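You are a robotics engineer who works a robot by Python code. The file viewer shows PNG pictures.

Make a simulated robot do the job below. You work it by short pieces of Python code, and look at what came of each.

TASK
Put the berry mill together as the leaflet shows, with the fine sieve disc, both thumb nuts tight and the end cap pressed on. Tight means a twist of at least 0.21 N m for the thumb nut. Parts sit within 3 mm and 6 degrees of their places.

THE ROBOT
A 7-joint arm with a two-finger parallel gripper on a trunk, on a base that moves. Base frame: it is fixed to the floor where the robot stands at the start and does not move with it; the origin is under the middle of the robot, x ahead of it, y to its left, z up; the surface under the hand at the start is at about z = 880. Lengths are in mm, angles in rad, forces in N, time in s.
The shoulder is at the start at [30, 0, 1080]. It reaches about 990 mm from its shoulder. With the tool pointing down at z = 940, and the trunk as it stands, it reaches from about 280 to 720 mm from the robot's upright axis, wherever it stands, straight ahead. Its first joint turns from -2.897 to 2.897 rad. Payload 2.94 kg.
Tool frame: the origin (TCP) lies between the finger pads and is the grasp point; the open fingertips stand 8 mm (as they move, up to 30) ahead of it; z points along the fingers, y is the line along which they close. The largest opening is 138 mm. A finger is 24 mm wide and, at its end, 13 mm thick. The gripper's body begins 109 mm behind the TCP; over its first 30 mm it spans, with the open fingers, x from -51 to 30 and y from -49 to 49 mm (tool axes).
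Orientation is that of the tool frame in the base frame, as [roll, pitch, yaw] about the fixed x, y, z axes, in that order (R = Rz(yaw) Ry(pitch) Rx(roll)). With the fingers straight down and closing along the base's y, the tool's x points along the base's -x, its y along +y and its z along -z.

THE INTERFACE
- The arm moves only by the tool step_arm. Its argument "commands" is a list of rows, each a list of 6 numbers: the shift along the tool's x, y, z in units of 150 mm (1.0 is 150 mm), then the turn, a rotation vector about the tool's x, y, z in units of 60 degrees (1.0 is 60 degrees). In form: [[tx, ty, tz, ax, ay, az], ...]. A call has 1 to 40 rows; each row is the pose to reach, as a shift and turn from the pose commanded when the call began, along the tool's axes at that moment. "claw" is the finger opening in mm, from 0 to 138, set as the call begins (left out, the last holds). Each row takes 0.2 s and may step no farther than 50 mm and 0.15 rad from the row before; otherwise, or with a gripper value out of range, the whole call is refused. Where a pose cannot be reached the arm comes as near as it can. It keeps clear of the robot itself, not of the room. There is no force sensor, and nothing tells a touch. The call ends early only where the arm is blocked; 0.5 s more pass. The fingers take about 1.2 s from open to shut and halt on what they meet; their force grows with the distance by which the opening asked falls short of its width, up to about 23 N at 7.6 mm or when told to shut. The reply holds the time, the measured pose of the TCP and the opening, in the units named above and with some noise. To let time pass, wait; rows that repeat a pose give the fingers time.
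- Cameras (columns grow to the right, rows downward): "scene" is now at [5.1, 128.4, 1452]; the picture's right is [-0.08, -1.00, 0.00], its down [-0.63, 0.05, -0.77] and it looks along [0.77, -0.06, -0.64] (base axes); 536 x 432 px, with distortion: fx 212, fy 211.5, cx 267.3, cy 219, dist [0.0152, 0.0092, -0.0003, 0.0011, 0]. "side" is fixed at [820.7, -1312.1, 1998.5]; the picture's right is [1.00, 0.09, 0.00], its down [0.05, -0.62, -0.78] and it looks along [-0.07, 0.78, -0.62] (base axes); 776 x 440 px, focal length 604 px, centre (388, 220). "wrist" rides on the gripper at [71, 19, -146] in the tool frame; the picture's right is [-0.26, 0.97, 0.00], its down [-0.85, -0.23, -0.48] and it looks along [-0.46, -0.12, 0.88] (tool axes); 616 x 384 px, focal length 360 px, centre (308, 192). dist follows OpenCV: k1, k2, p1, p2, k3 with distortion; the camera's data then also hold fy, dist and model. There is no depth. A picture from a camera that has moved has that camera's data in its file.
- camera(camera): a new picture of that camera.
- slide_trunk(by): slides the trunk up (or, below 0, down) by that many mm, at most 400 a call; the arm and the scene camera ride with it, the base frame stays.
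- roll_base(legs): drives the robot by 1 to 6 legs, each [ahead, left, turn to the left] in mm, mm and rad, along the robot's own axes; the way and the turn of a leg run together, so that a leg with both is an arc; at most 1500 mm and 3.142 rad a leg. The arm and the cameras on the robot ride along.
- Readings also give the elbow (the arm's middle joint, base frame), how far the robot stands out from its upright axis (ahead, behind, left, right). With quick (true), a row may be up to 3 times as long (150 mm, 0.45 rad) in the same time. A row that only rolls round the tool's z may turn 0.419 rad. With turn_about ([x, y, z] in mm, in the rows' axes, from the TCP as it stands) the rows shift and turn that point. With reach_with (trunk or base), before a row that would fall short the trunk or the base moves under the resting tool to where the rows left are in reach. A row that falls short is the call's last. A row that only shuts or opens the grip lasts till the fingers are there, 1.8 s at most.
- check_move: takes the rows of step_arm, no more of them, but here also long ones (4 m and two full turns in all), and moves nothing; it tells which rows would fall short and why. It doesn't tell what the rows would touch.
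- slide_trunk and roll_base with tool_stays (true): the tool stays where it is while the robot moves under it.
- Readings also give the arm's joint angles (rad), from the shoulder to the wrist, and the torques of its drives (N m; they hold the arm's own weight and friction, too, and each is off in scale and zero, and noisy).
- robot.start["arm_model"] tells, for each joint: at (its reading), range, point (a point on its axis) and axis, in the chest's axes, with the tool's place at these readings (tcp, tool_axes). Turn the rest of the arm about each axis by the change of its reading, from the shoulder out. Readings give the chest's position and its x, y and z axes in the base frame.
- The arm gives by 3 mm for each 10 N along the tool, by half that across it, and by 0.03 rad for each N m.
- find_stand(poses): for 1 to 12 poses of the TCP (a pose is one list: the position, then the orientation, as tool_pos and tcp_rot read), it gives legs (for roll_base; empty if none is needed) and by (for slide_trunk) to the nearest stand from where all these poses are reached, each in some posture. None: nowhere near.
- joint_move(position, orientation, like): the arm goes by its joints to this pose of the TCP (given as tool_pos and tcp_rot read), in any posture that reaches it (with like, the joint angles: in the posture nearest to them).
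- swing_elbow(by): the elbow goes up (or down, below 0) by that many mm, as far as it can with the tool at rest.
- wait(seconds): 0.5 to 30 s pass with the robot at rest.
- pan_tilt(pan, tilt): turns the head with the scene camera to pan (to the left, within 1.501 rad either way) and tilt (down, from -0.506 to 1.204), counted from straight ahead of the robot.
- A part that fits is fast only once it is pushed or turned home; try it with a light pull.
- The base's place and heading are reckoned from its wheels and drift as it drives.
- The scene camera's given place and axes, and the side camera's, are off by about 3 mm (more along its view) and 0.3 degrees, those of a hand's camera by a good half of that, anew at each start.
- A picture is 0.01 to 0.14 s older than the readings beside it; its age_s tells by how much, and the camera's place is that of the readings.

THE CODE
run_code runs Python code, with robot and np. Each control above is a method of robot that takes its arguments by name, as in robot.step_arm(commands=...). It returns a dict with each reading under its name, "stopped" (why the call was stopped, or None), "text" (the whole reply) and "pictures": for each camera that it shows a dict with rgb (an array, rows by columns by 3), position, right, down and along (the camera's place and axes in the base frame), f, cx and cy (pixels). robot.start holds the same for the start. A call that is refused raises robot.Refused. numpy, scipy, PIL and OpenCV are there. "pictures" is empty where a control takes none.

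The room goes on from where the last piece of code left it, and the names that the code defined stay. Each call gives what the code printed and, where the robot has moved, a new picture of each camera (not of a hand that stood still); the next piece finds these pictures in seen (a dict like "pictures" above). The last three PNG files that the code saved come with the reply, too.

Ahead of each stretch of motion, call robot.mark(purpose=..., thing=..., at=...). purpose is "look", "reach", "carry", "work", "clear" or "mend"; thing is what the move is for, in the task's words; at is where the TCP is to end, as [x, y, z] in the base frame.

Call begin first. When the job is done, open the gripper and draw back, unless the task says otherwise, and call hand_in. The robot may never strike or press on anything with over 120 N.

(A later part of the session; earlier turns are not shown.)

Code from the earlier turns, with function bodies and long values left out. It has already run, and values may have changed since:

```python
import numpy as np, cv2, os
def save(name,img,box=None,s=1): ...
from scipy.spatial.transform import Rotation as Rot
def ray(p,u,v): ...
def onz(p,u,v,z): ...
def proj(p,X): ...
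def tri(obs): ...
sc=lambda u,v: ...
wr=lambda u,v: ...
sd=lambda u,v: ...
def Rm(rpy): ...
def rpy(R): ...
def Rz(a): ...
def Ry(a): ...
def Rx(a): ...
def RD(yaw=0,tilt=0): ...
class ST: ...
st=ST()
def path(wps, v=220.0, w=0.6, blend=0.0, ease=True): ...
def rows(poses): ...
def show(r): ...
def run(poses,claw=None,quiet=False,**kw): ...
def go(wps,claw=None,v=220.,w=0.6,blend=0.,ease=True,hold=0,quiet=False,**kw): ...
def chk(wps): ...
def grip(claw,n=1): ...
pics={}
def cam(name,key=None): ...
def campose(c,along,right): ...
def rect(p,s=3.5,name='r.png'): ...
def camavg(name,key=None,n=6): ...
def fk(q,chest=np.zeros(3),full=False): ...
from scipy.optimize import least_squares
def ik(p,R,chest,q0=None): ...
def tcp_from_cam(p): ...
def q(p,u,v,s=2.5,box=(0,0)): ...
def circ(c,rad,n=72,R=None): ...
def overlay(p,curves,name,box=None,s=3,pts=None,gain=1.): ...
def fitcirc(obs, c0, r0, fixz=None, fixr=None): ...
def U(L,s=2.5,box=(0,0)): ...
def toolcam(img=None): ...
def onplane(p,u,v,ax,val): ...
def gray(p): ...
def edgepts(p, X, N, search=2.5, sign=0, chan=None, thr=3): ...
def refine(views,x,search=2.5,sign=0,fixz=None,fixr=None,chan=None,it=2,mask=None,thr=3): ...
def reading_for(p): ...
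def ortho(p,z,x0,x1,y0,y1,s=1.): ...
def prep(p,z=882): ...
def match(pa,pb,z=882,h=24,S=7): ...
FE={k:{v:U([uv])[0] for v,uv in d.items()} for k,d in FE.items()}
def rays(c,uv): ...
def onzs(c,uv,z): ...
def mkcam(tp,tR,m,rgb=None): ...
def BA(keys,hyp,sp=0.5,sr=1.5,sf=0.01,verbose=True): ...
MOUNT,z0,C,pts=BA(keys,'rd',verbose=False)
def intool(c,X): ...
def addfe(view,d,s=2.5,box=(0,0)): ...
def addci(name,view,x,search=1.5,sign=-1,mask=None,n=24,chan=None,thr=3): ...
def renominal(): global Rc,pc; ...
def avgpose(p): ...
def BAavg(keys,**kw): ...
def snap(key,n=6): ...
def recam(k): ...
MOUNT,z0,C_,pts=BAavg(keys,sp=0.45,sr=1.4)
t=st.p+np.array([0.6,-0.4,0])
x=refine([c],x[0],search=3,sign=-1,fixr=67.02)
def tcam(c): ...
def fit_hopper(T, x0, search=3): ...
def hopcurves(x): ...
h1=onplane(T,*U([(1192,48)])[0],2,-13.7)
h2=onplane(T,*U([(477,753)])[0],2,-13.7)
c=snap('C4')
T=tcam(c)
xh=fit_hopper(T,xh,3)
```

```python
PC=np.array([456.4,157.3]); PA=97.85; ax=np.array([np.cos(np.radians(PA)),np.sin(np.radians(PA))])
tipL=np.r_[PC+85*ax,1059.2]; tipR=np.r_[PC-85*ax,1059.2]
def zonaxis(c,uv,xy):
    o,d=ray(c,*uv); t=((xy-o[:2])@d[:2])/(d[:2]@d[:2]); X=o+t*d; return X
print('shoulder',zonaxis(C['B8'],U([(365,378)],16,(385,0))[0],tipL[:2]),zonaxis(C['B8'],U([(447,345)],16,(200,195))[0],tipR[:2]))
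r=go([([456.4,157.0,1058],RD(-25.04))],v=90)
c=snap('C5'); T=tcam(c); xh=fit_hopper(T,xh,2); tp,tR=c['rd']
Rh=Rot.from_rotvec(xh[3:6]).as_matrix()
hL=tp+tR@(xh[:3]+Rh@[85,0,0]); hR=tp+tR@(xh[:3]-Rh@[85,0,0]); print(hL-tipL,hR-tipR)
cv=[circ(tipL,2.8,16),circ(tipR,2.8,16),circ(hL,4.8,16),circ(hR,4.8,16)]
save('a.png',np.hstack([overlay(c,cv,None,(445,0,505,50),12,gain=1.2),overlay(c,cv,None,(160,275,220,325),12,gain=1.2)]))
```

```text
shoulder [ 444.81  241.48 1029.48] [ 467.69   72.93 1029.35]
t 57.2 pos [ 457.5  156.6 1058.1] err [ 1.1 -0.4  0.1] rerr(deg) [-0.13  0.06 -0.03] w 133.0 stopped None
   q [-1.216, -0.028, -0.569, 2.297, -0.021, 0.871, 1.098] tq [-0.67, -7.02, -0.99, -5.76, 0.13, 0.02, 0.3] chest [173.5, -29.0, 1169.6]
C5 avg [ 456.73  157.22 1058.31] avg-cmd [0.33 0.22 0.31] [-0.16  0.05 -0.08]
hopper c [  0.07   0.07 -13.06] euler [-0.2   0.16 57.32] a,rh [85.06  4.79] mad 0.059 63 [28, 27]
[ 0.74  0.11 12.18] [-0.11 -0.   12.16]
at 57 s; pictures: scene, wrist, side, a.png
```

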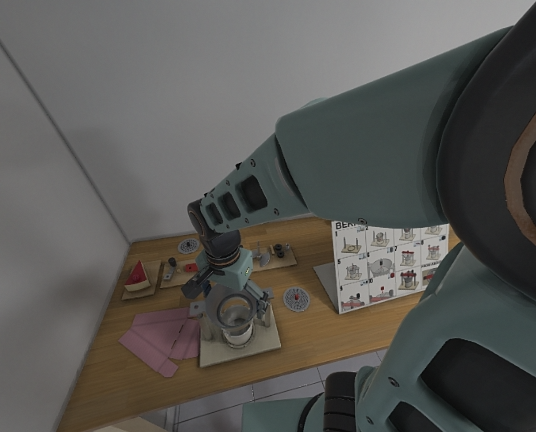

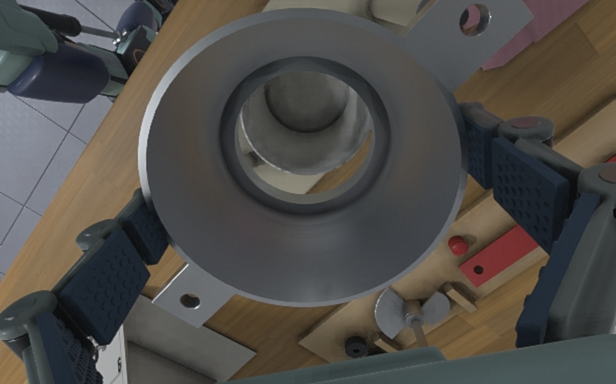

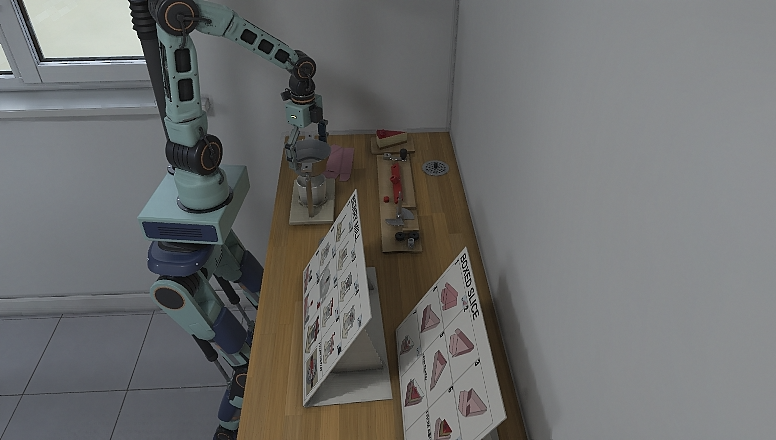

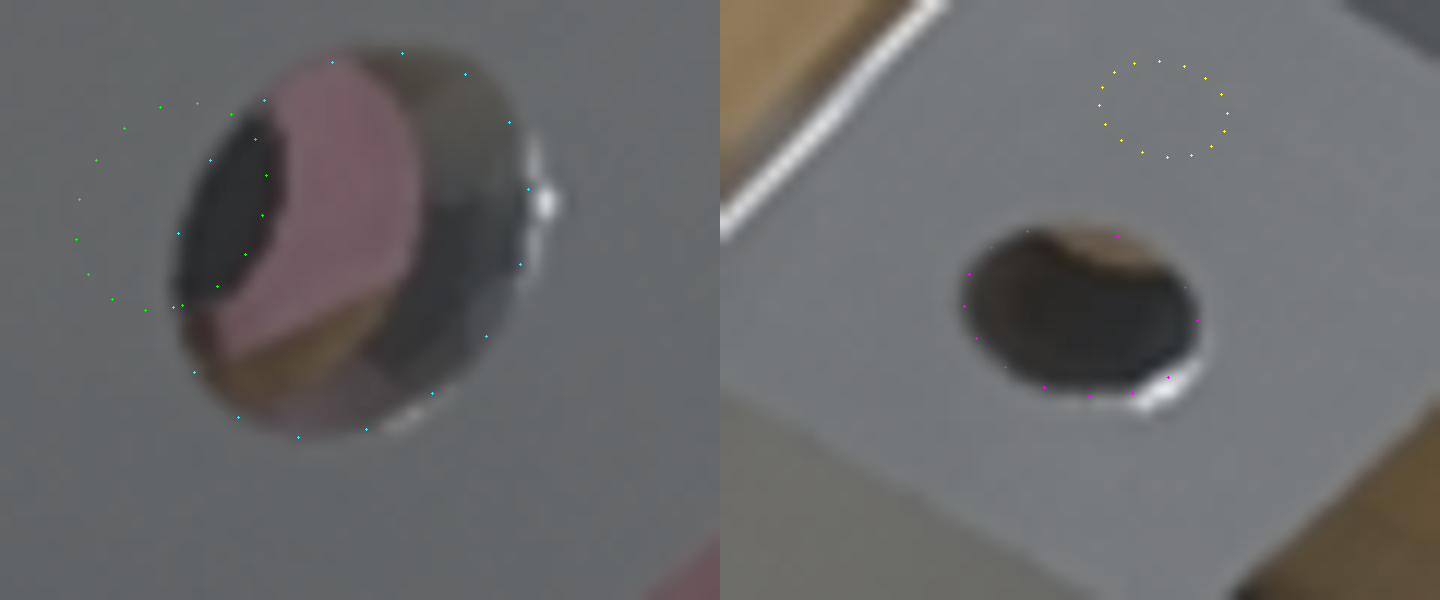

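```python
r=go([([456.3,157.3,1044],None)],v=20)
c=snap('C6'); T=tcam(c); x1=fit_hopper(T,xh,2)
free=abs(r['tool_pos'][2]-1044)<1.3 and np.degrees(np.abs(x1[3:5]-xh[3:5]).max())<1.0
print('free',free)
if free:
    r=go([([456.3,157.3,1023.5],None)],v=30)
    c=snap('C7'); T=tcam(c); x1=fit_hopper(T,xh,2)
overlay(T,hopcurves(x1),'a.png',None,2.5,gain=1.2);
```

```text
t 60.3 pos [ 455.6  156.5 1043.7] err [-0.7 -0.8 -0.3] rerr(deg) [-0.24  0.11 -0.03] w 133.0 stopped None
   q [-2.276, -0.223, -1.529, 2.318, -0.3, 0.86, 1.384] tq [-0.01, 2.73, 1.06, -5.2, -0.01, -0.07, 0.32] chest [173.4, -29.0, 1169.9]
C6 avg [ 455.53  157.03 1044.06] avg-cmd [-0.77 -0.27  0.06] [-0.25  0.05 -0.09]
hopper c [  0.06   0.1  -13.1 ] euler [-0.2   0.16 57.27] a,rh [85.06  5.01] mad 0.067 67 [30, 25]
free True
t 61.7 pos [ 456.3  157.  1023.2] err [ 0.  -0.3 -0.3] rerr(deg) [-0.13  0.06 -0.03] w 132.4 stopped None
   q [-2.452, -0.248, -1.705, 2.344, -0.347, 0.799, 1.426] tq [-0.85, 3.67, 2.0, -5.53, 0.38, -0.57, 0.27] chest [173.4, -29.3, 1169.8]
C7 avg [ 456.28  157.27 1023.73] avg-cmd [-0.02 -0.03  0.23] [-0.14  0.06  0.01]
hopper c [ -0.2    0.95 -13.01] euler [ 1.25 -0.97 57.19] a,rh [84.57  5.16] mad 0.056 34 [8, 3]
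at 62 s; pictures: scene, wrist, side, a.png
```

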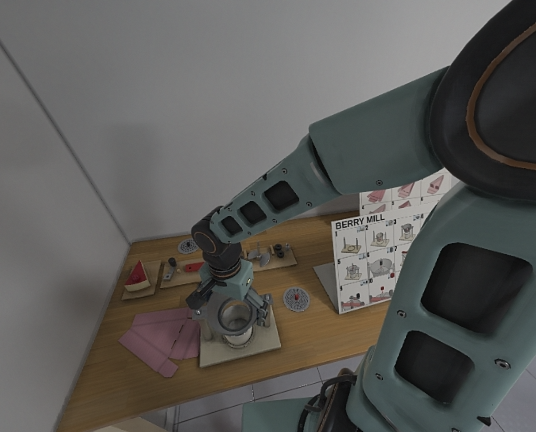

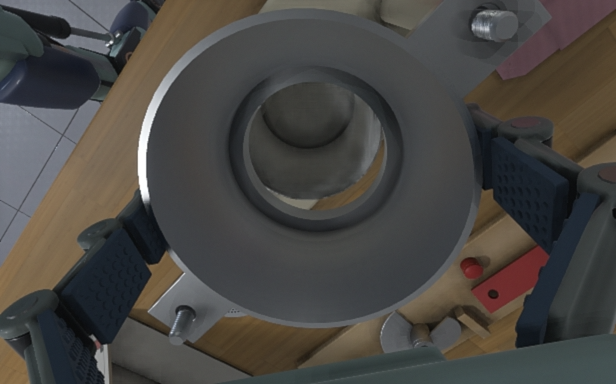

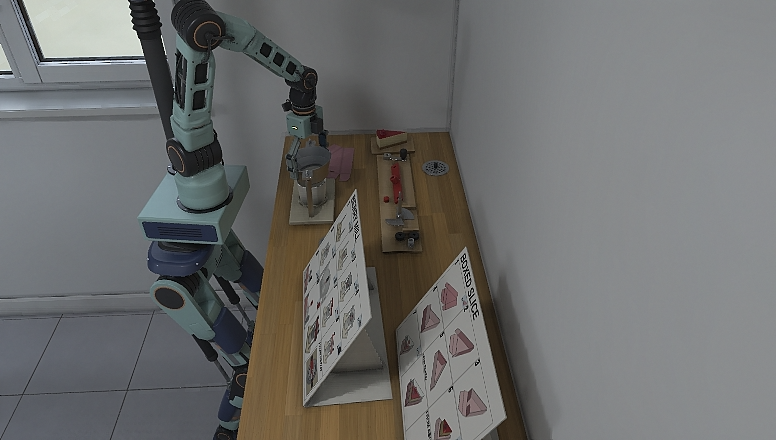

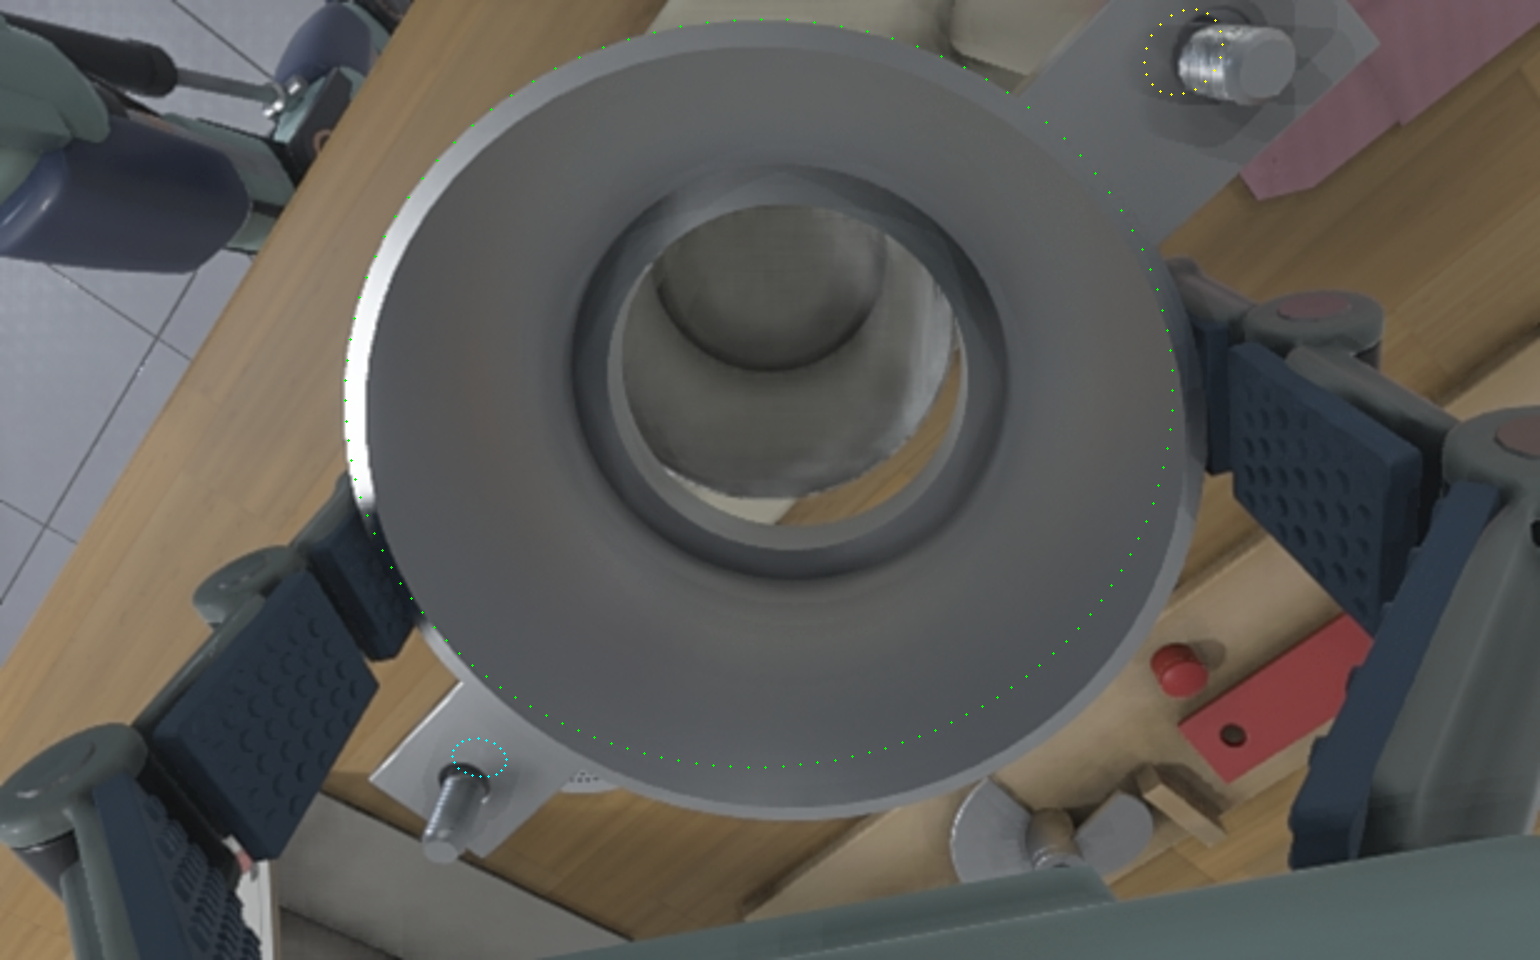

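```python
def fit_hopper_pts(T,e0,hs,x0):
    def f(x):
        R=Rot.from_rotvec(x[3:6]).as_matrix()
        d=rays(T,np.array(e0))@R; o=(T['position']-x[:3])@R; l=(o+d*(-o[2]/d[:,2])[:,None])[:,:2]
        return np.r_[np.linalg.norm(l,axis=1)-67.02,(proj(T,[x[:3]+R@[85,0,0],x[:3]-R@[85,0,0]])-hs).ravel()*0.3]
    s=least_squares(f,x0[:6]); print(s.fun); return np.r_[s.x,85,4.8]
x2=fit_hopper_pts(T,U([(345,400),(760,19),(1204,420),(790,821),(470,130),(1040,110),(1060,735),(480,700),(600,787),(1170,270)]),np.array(U([(1214,52),(466,780)])),xh)
x2=fit_hopper(T,x2,2)
tp,tR=c['rd']; Rh=tR@Rot.from_rotvec(x2[3:6]).as_matrix(); print('world',tp+tR@x2[:3],'normal',-Rh[:,2],np.degrees(np.arccos(abs(Rh[2,2]))),tp+tR@x2[:3]+85*Rh[:,0],tp+tR@x2[:3]-85*Rh[:,0])
overlay(T,hopcurves(x2),'a.png',None,2.5,gain=1.2)
D3=camavg('side','D3'); save('b.png',D3['rgb'],(275,130,355,230),10)
```

```text
[ 0.13 -0.04 -0.41 -0.59 -0.21  0.21  0.17 -0.37  1.19  0.06 -0.15  0.11 -0.45  0.6 ]
hopper c [  0.14   0.29 -21.13] euler [-6.78  0.24 57.25] a,rh [85.08  5.09] mad 0.047 69 [12, 23]
world [ 456.3   157.65 1044.86] normal [-0.12 -0.02  0.99] 6.7045172201641225 [ 444.87  241.88 1045.02] [ 467.73   73.42 1044.7 ]
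at 62 s; pictures: a.png, b.png
```

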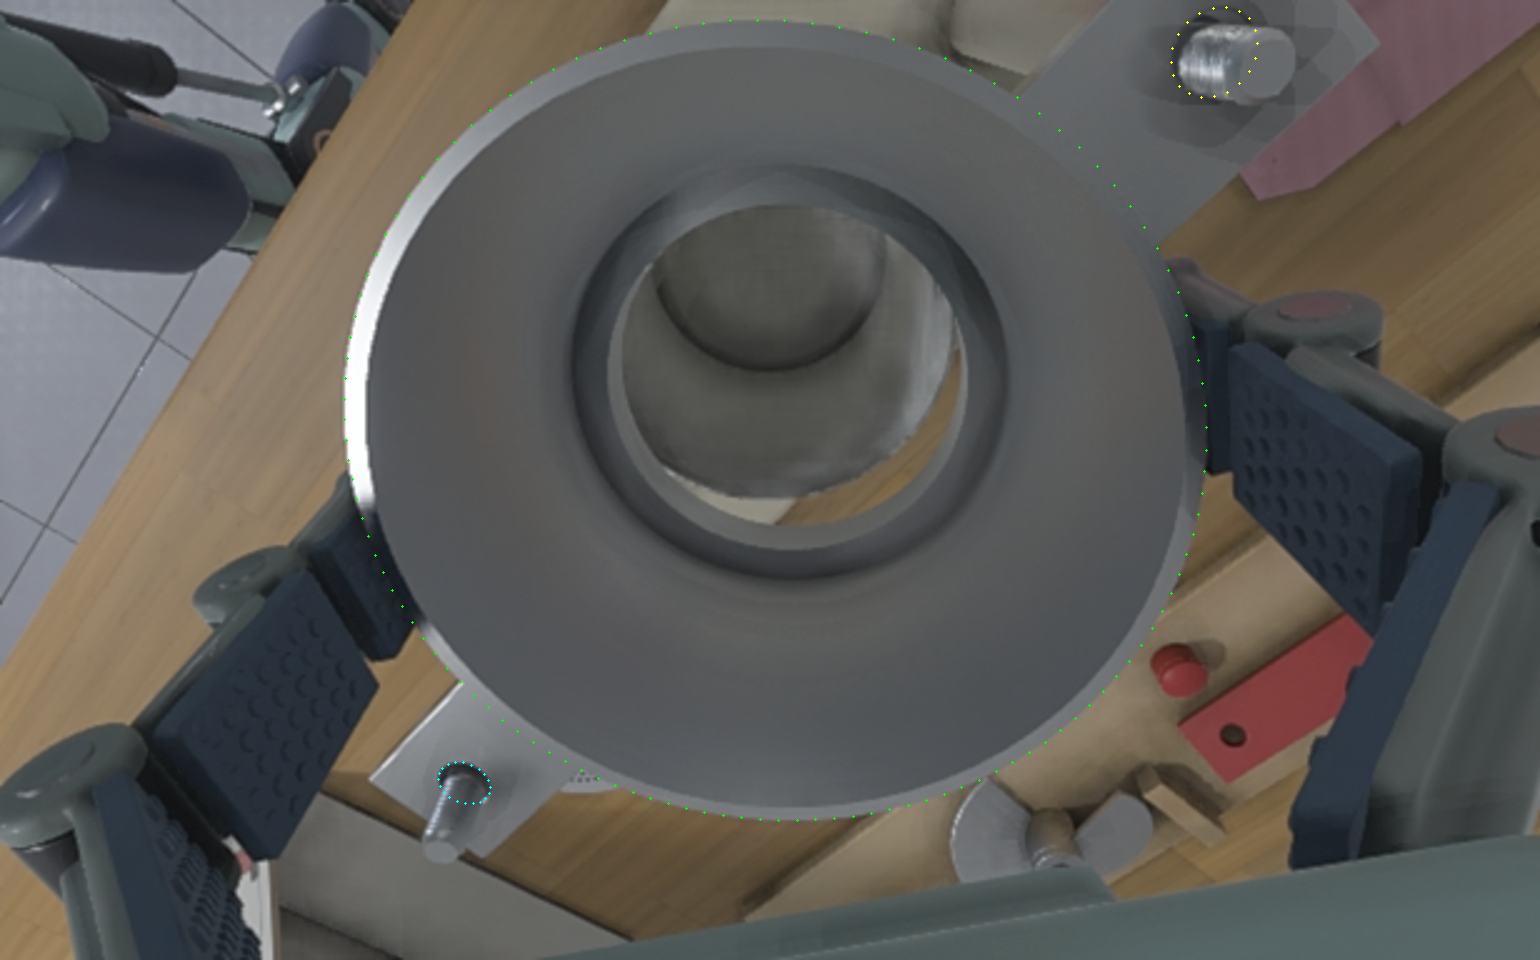

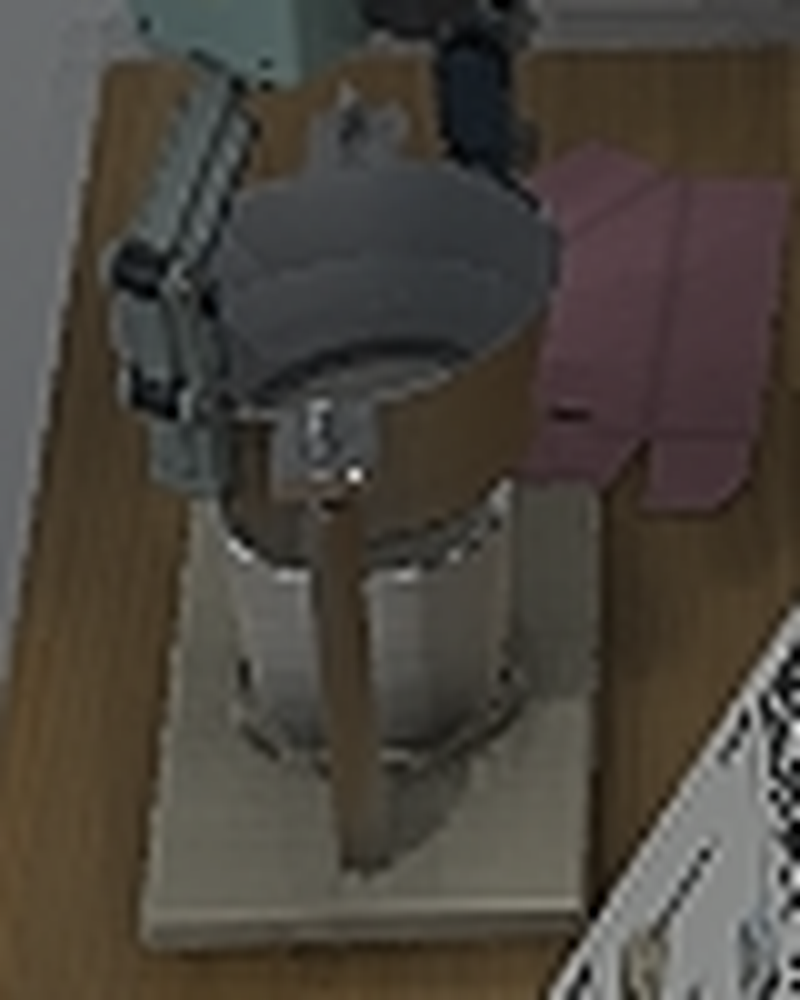

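```python
robot.mark(purpose='clear',thing='hopper',at=[456,157,1100])
r=grip(138,2)
c=snap('C8'); T=tcam(c)
x2=fit_hopper(T,xh,6)
tp,tR=c['rd']; Rh=tR@Rot.from_rotvec(x2[3:6]).as_matrix(); print('world',tp+tR@x2[:3],'normal',-Rh[:,2],np.degrees(np.arccos(abs(Rh[2,2]))))
overlay(T,hopcurves(x2),'a.png',None,2.5,gain=1.2);
```

```text
t 62.4 pos [ 456.   158.6 1024.6] err [-0.3  1.3  1.1] rerr(deg) [-0.09  0.17 -0.03] w 137.9 stopped None
   q [-2.457, -0.25, -1.709, 2.342, -0.347, 0.799, 1.428] tq [-0.73, 4.2, 0.8, -4.49, 0.07, 0.02, 0.31] chest [173.4, -29.0, 1169.9]
C8 avg [ 455.97  158.64 1024.27] avg-cmd [-0.33  1.34  0.77] [-0.16  0.11 -0.02]
hopper c [ -0.83  -0.66 -13.94] euler [-0.03  0.39 57.06] a,rh [85.23  5.04] mad 0.055 82 [15, 26]
world [ 456.47  157.73 1038.22] normal [ 0. -0.  1.] 0.2647587228510668
at 63 s; pictures: scene, wrist, side, a.png
```

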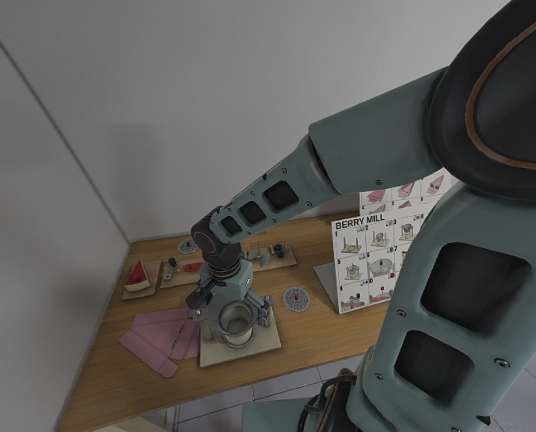

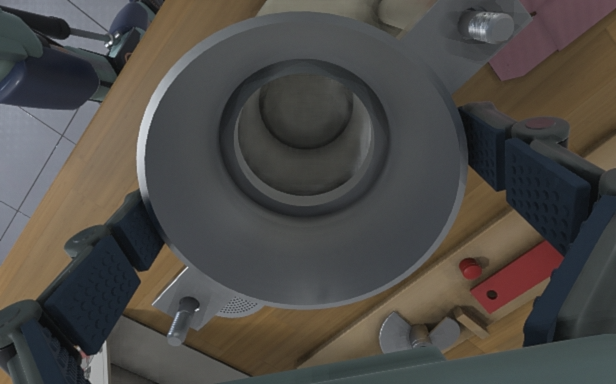

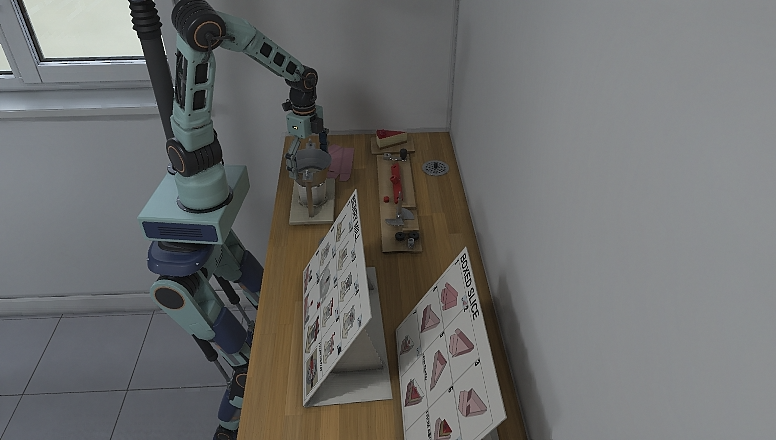

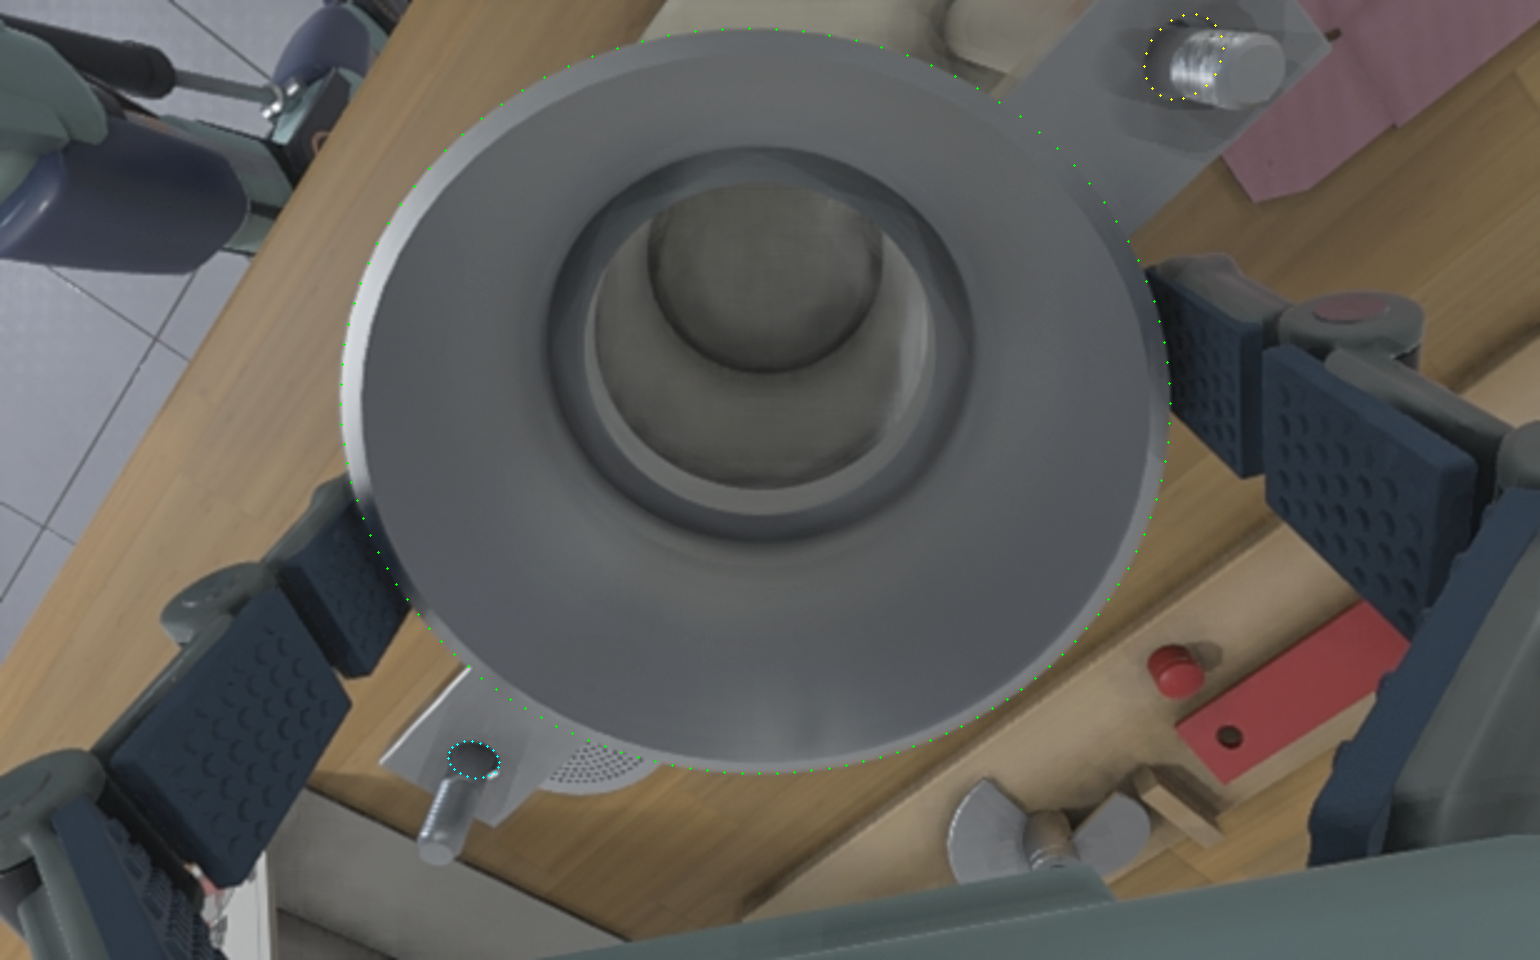

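```python
TP=[[552,-31,910],[729,87,960],[768,-32,930],[775,5,920],[694,259,930],[695,412,920],[695,412,1000],[456,157,1000],[456,157,1100],[456,157,1170],[468,73,1080],[468,73,1130],[445,241,1080],[445,241,1130]]
for ch in [np.array([70,80,1170.]),np.array([55,100,1200.]),np.array([60,90,1230.])]:
    print(ch)
    for p in TP:
        qq,e=ik(np.array(p),RD(8),ch); print('  ',p,qq,round(e,1))
```

```text
[  70.   80. 1170.]
   [552, -31, 910] [ 0.24  0.61 -0.    1.91 -0.    0.62 -0.38] 0.0
   [729, 87, 960] [-0.01  0.9  -0.    1.16 -0.    1.08 -0.13] 0.0
   [768, -32, 930] [ 0.17  1.12 -0.    0.82 -0.    1.2  -0.31] 0.0
   [775, 5, 920] [ 0.11  1.14 -0.    0.81 -0.    1.19 -0.25] 0.0
   [694, 259, 930] [-0.29  0.92 -0.    1.22 -0.    1.    0.15] 0.0
   [695, 412, 920] [-0.51  1.15  0.    0.79 -0.    1.2   0.37] 0.0
   [695, 412, 1000] [-0.51  1.07  0.    0.72  0.    1.36  0.37] 0.0
   [456, 157, 1000] [-0.21  0.21 -0.    2.22  0.    0.71  0.07] 0.0
   [456, 157, 1100] [-0.21  0.04 -0.    2.09  0.    1.01  0.07] 0.0
   [456, 157, 1170] [-0.21 -0.03 -0.    1.95  0.    1.22  0.07] 0.0
   [468, 73, 1080] [ 0.02  0.08  0.    2.11  0.    0.96 -0.16] 0.0
   [468, 73, 1130] [ 0.02  0.02 -0.    2.02  0.    1.1  -0.16] 0.0
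   [445, 241, 1080] [-0.44  0.11 -0.    2.07  0.    0.96  0.3 ] 0.0
   [445, 241, 1130] [-0.44  0.05 -0.    1.98  0.    1.11  0.3 ] 0.0
[  55.  100. 1200.]
   [552, -31, 910] [ 0.27  0.71 -0.    1.84 -0.    0.6  -0.41] 0.0
   [729, 87, 960] [ 0.02  0.99  0.    1.08 -0.    1.08 -0.16] 0.0
   [768, -32, 930] [ 0.19  1.25 -0.    0.64 -0.    1.25 -0.33] 0.0
   [775, 5, 920] [ 0.14  1.27 -0.    0.63 -0.    1.24 -0.28] 0.0
   [694, 259, 930] [-0.26  0.99 -0.    1.17 -0.    0.98  0.12] 0.0
   [695, 412, 920] [-0.47  1.21  0.    0.76 -0.    1.18  0.33] 0.0
   [695, 412, 1000] [-0.47  1.11  0.    0.72 -0.    1.31  0.33] 0.0
   [456, 157, 1000] [-0.15  0.3  -0.    2.2   0.    0.64  0.01] 0.0
   [456, 157, 1100] [-0.15  0.11 -0.    2.1   0.    0.93  0.01] 0.0
   [456, 157, 1170] [-0.15  0.03 -0.    1.98  0.    1.13  0.01] 0.0
   [468, 73, 1080] [ 0.07  0.17 -0.    2.1   0.    0.88 -0.21] 0.0
   [468, 73, 1130] [ 0.07  0.09 -0.    2.03  0.    1.02 -0.21] 0.0
   [445, 241, 1080] [-0.37  0.17 -0.    2.09  0.    0.88  0.23] 0.0
   [445, 241, 1130] [-0.37  0.1  -0.    2.02  0.    1.02  0.23] 0.0
[  60.   90. 1230.]
   [552, -31, 910] [ 0.26  0.76 -0.    1.86 -0.    0.53 -0.4 ] 0.0
   [729, 87, 960] [ 0.    1.02  0.    1.11 -0.    1.01 -0.14] 0.0
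   [768, -32, 930] [ 0.18  1.26 -0.    0.71 -0.    1.17 -0.32] 0.0
   [775, 5, 920] [ 0.12  1.29 -0.    0.69 -0.    1.17 -0.26] 0.0
   [694, 259, 930] [-0.27  1.03 -0.    1.18 -0.    0.93  0.13] 0.0
   [695, 412, 920] [-0.49  1.26  0.    0.74 -0.    1.14  0.35] 0.0
   [695, 412, 1000] [-0.49  1.14  0.    0.74 -0.    1.26  0.35] 0.0
   [456, 157, 1000] [-0.18  0.37 -0.    2.23 -0.    0.55  0.04] 0.0
   [456, 157, 1100] [-0.18  0.15 -0.    2.15  0.    0.84  0.04] 0.0
   [456, 157, 1170] [-0.18  0.05 -0.    2.05  0.    1.05  0.04] 0.0
   [468, 73, 1080] [ 0.04  0.2   0.    2.15  0.    0.79 -0.18] 0.0
   [468, 73, 1130] [ 0.04  0.12 -0.    2.09  0.    0.93 -0.18] 0.0
   [445, 241, 1080] [-0.4   0.22 -0.    2.13  0.    0.79  0.26] 0.0
   [445, 241, 1130] [-0.4   0.14 -0.    2.07  0.    0.94  0.26] 0.0
at 63 s; pictures: none, as the robot has not moved
```

```python
r=robot.slide_trunk(by=55); st.p=st.p+[0,0,55]; st.last=r; show(r)
c=snap('C9'); x=refine([c],np.array([456.4,157.6,1038,67.02]),search=3,sign=-1,fixr=67.02); print(x)
overlay(c,[circ(x[0][:3],67.02),circ(tipL,2.8,16),circ(tipR,2.8,16)],'a.png',None,2.5,gain=1.2)
qn=np.array(r['joint angles']); ch=np.array(r['chest position']); tgt=np.array([545,15,1115.]); qg,e=ik(tgt,RD(8),ch); print(qg)
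pp=np.array([fk(qn+(qg-qn)*s,ch)[0] for s in np.linspace(0,1,9)]); print(pp)
```

```text
t 64.3 pos [ 455.9  158.7 1078.2] err [-0.4  1.4 -0.3] rerr(deg) [-0.13  0.06 -0.03] w 137.9 stopped None
   q [-2.45, -0.25, -1.702, 2.34, -0.349, 0.803, 1.429] tq [-0.68, 4.18, 1.12, -4.63, 0.18, 0.02, 0.31] chest [173.9, -29.3, 1224.1]
C9 avg [ 455.8   158.08 1078.88] avg-cmd [-0.5   0.78  0.38] [-0.16  0.08 -0.03]
(array([ 456.24,  157.61, 1038.27,   67.02]), np.float64(0.17), [64])
[-0.13  0.05 -0.    2.21  0.    0.89 -0.01]
[[ 456.03  158.97 1078.73]
 [ 477.47  145.08 1100.07]
 [ 495.6   127.94 1116.93]
 [ 510.31  109.   1128.38]
 [ 521.87   89.3  1134.09]
 [ 530.69   69.56 1134.4 ]
 [ 537.16   50.28 1130.26]
 [ 541.72   31.95 1123.15]
 [ 545.     15.   1115.  ]]
at 64 s; pictures: scene, wrist, side, a.png
```

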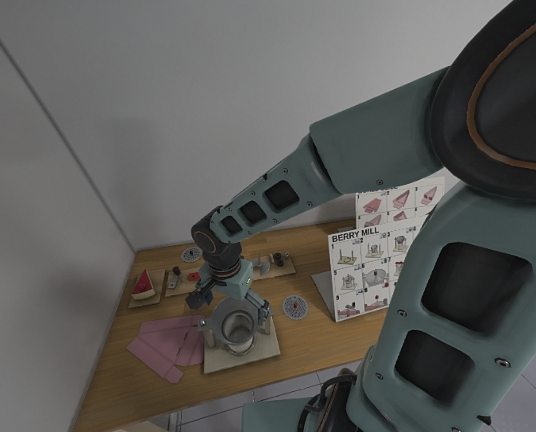

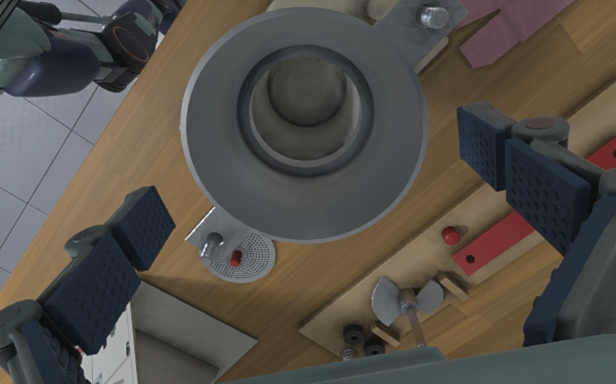

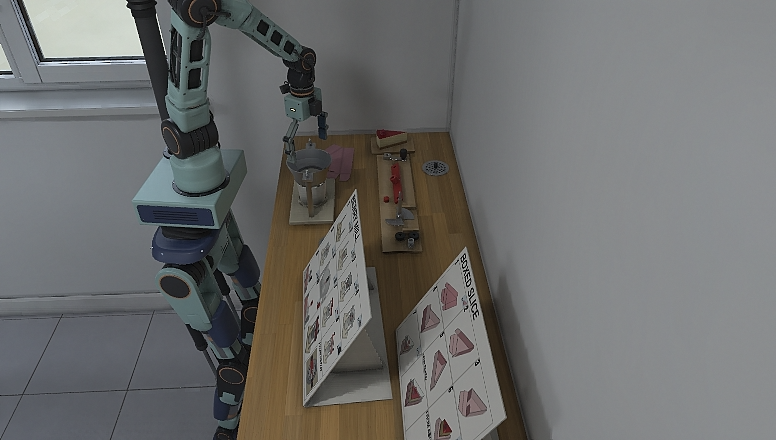

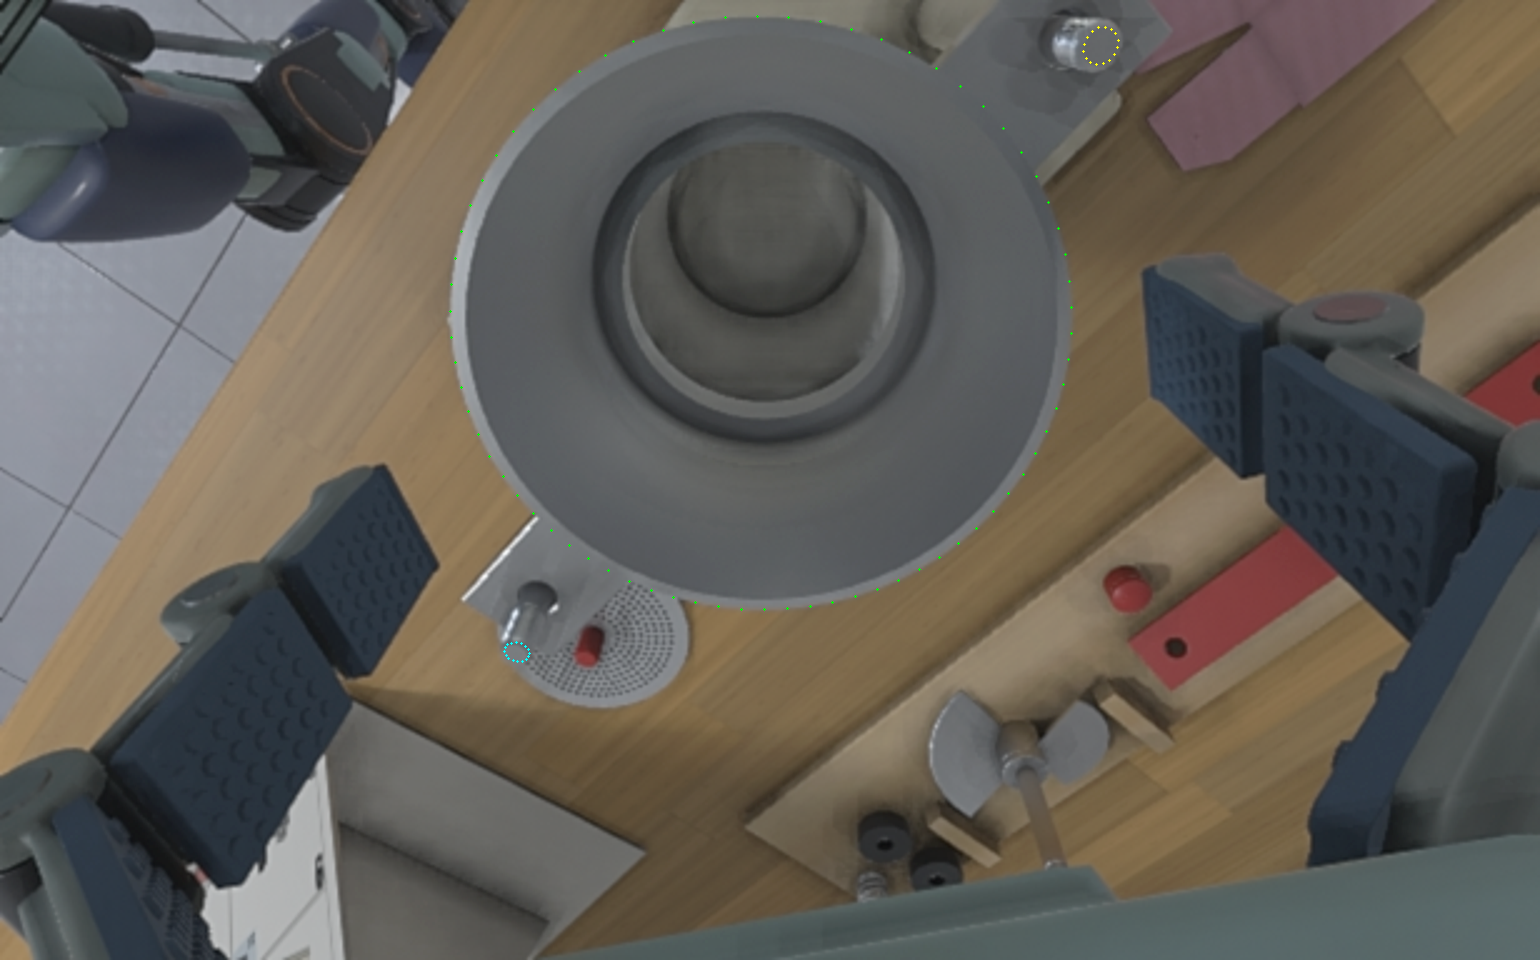

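```python
robot.mark(purpose='reach',thing='fine sieve disc',at=[552,-31,917])
r=robot.joint_move(position=list(tgt),orientation=list(map(float,rpy(RD(8)))),like=list(map(float,qg)))
st.p=tgt.copy(); st.R=RD(8); st.last=r; show(r)
c=snap('E0')
r=robot.roll_base(legs=[[-103,110,0]],tool_stays=True); st.last=r; show(r); print(r['robot x, y, heading'],r['chest axes'])
c=snap('E1'); save('a.png',np.vstack([pics['E0']['rgb'],pics['E1']['rgb']]),None,2)
```

```text
t 69.4 pos [ 545.2   15.1 1116. ] err [0.2 0.1 1. ] rerr(deg) [-0.09 -0.01 -0.23] w 137.9 stopped None
   q [-0.157, 0.049, -0.021, 2.21, -0.002, 0.883, -0.003] tq [-1.27, -9.53, -1.58, -4.89, 0.03, -0.06, 0.33] chest [174.6, -29.7, 1225.1]
E0 avg [ 544.77   14.75 1115.92] avg-cmd [-0.23 -0.25  0.92] [-0.11 -0.01 -0.15]
t 72.9 pos [ 548.3   13.  1114.8] err [ 3.3 -2.  -0.2] rerr(deg) [-0.15  0.04 -0.46] w 137.9 stopped None
   q [0.037, 0.305, -0.124, 1.871, 0.042, 0.967, -0.318] tq [-0.88, -14.29, -1.8, -5.17, -0.08, -0.09, 0.32] chest [74.5, 80.8, 1225.2]
[73.7, 80.5, -0.006] [[1.0, -0.0069, -0.0002], [0.0069, 1.0, -0.0006], [0.0002, 0.0006, 1.0]]
E1 avg [ 548.1    12.95 1115.55] avg-cmd [ 3.1  -2.05  0.55] [-0.15 -0.01 -0.46]
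at 73 s; pictures: scene, wrist, side, a.png
```

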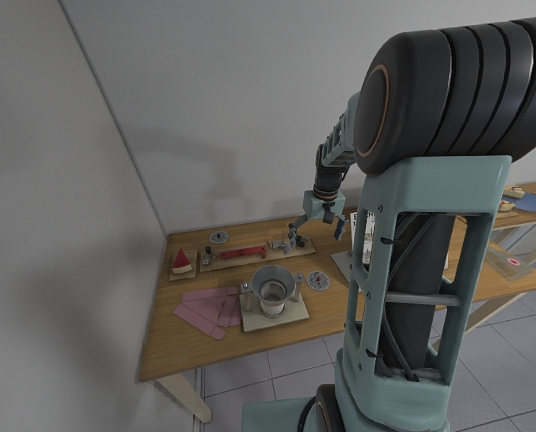

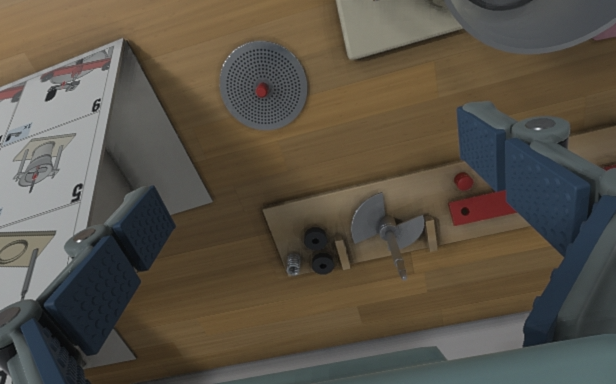

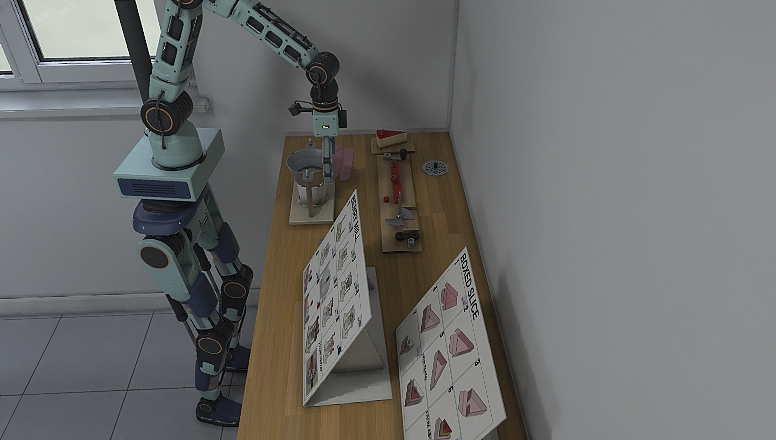

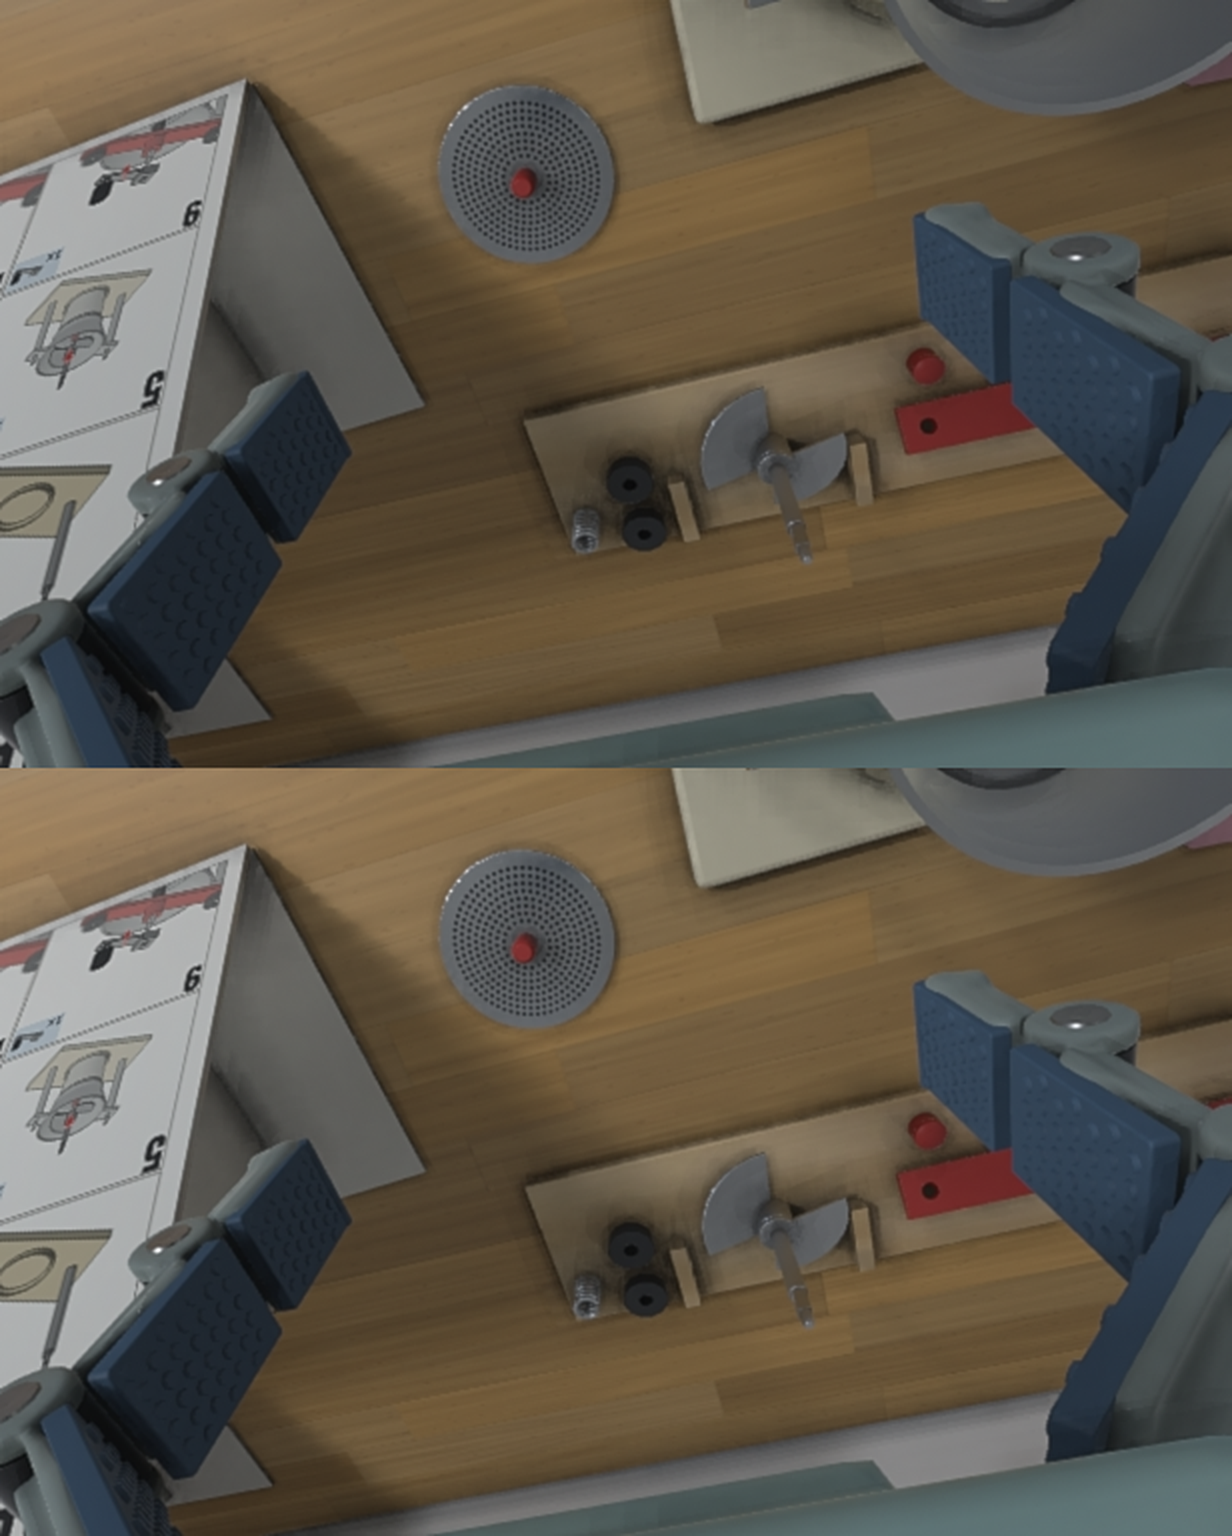

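```python
m=match(C['E0'],C['E1']); print(len(m),np.median([x[3] for x in m],0))
def f(x): return np.concatenate([W@(d-(x[:2]+x[2]/1000*np.array([-(p[1]-100),p[0]-600]))) for _,_,W,d,p,_ in m])
dr=least_squares(f,[0,0,0],loss='soft_l1').x; print('drift',dr)
def shift(X): X=np.array(X,float); X[:2]+=dr[:2]+dr[2]/1000*np.array([-(X[1]-100),X[0]-600]); return X
print(shift(tipL),shift(tipR))
for k in ['E0','E1']:
    x=refine([C[k]],np.array([551,-31,884,44.]),search=4,sign=0,fixz=884,chan=lambda p:p['rgb'][...,2].astype(float)-p['rgb'][...,0]); print(k,x)
disc=x[0]
# the hopper's ledge
for k in ['C1','C2','C9']:
    cc=C[k]; x0=np.array([849,-187,893,37.]) if k!='C9' else np.array([456.3,157.6,984,37.]); 
    for z in ([890,893] if k!='C9' else [980.5,983.5]):
        print(k,z,fitcirc([(cc,U({'C1':[(612,300),(760,158),(914,310),(765,452)],'C2':[(590,340),(765,178),(938,345),(765,509)],'C9':[(622,275),(765,143),(905,285),(765,418)]}[k]))],x0[:3],37,fixz=z)[0],
          fitcirc([(cc,U({'C1':[(578,300),(760,125),(948,310),(765,478)],'C2':[(552,340),(765,141),(977,345),(765,540)],'C9':[(593,275),(765,112),(936,285),(765,441)]}[k]))],x0[:3],44,fixz=z)[0])
st.p=C['E1']['rd'][0].copy(); st.R=RD(8-0.35)
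overlay(C['E1'],[circ(disc[:3],disc[3]),circ([disc[0],disc[1],902],5,20)],'a.png',(210,30,320,140),9,gain=1.2);
```

```text
135 [ 1.44 -2.09]
drift [ 1.57 -1.63 -2.49]
[ 446.71  240.26 1059.2 ] [ 469.51   71.8  1059.2 ]
E0 (array([552.33, -31.28, 884.  ,  45.33]), np.float64(0.14), [90])
E1 (array([553.87, -32.54, 884.  ,  45.24]), np.float64(0.16), [90])
C1 890 [ 850.35 -187.38  890.     38.53] [ 850.69 -187.54  890.     46.7 ]
C1 893 [ 849.51 -186.87  893.     38.01] [ 849.85 -187.03  893.     46.07]
C2 890 [ 850.52 -188.18  890.     38.54] [ 851.34 -188.51  890.     46.78]
C2 893 [ 849.54 -187.61  893.     37.93] [ 850.35 -187.93  893.     46.04]
C9 980.5 [457.38 156.67 980.5   38.72] [457.59 156.9  980.5   46.56]
C9 983.5 [456.73 157.27 983.5   38.24] [456.93 157.5  983.5   45.99]
at 73 s; pictures: a.png
```

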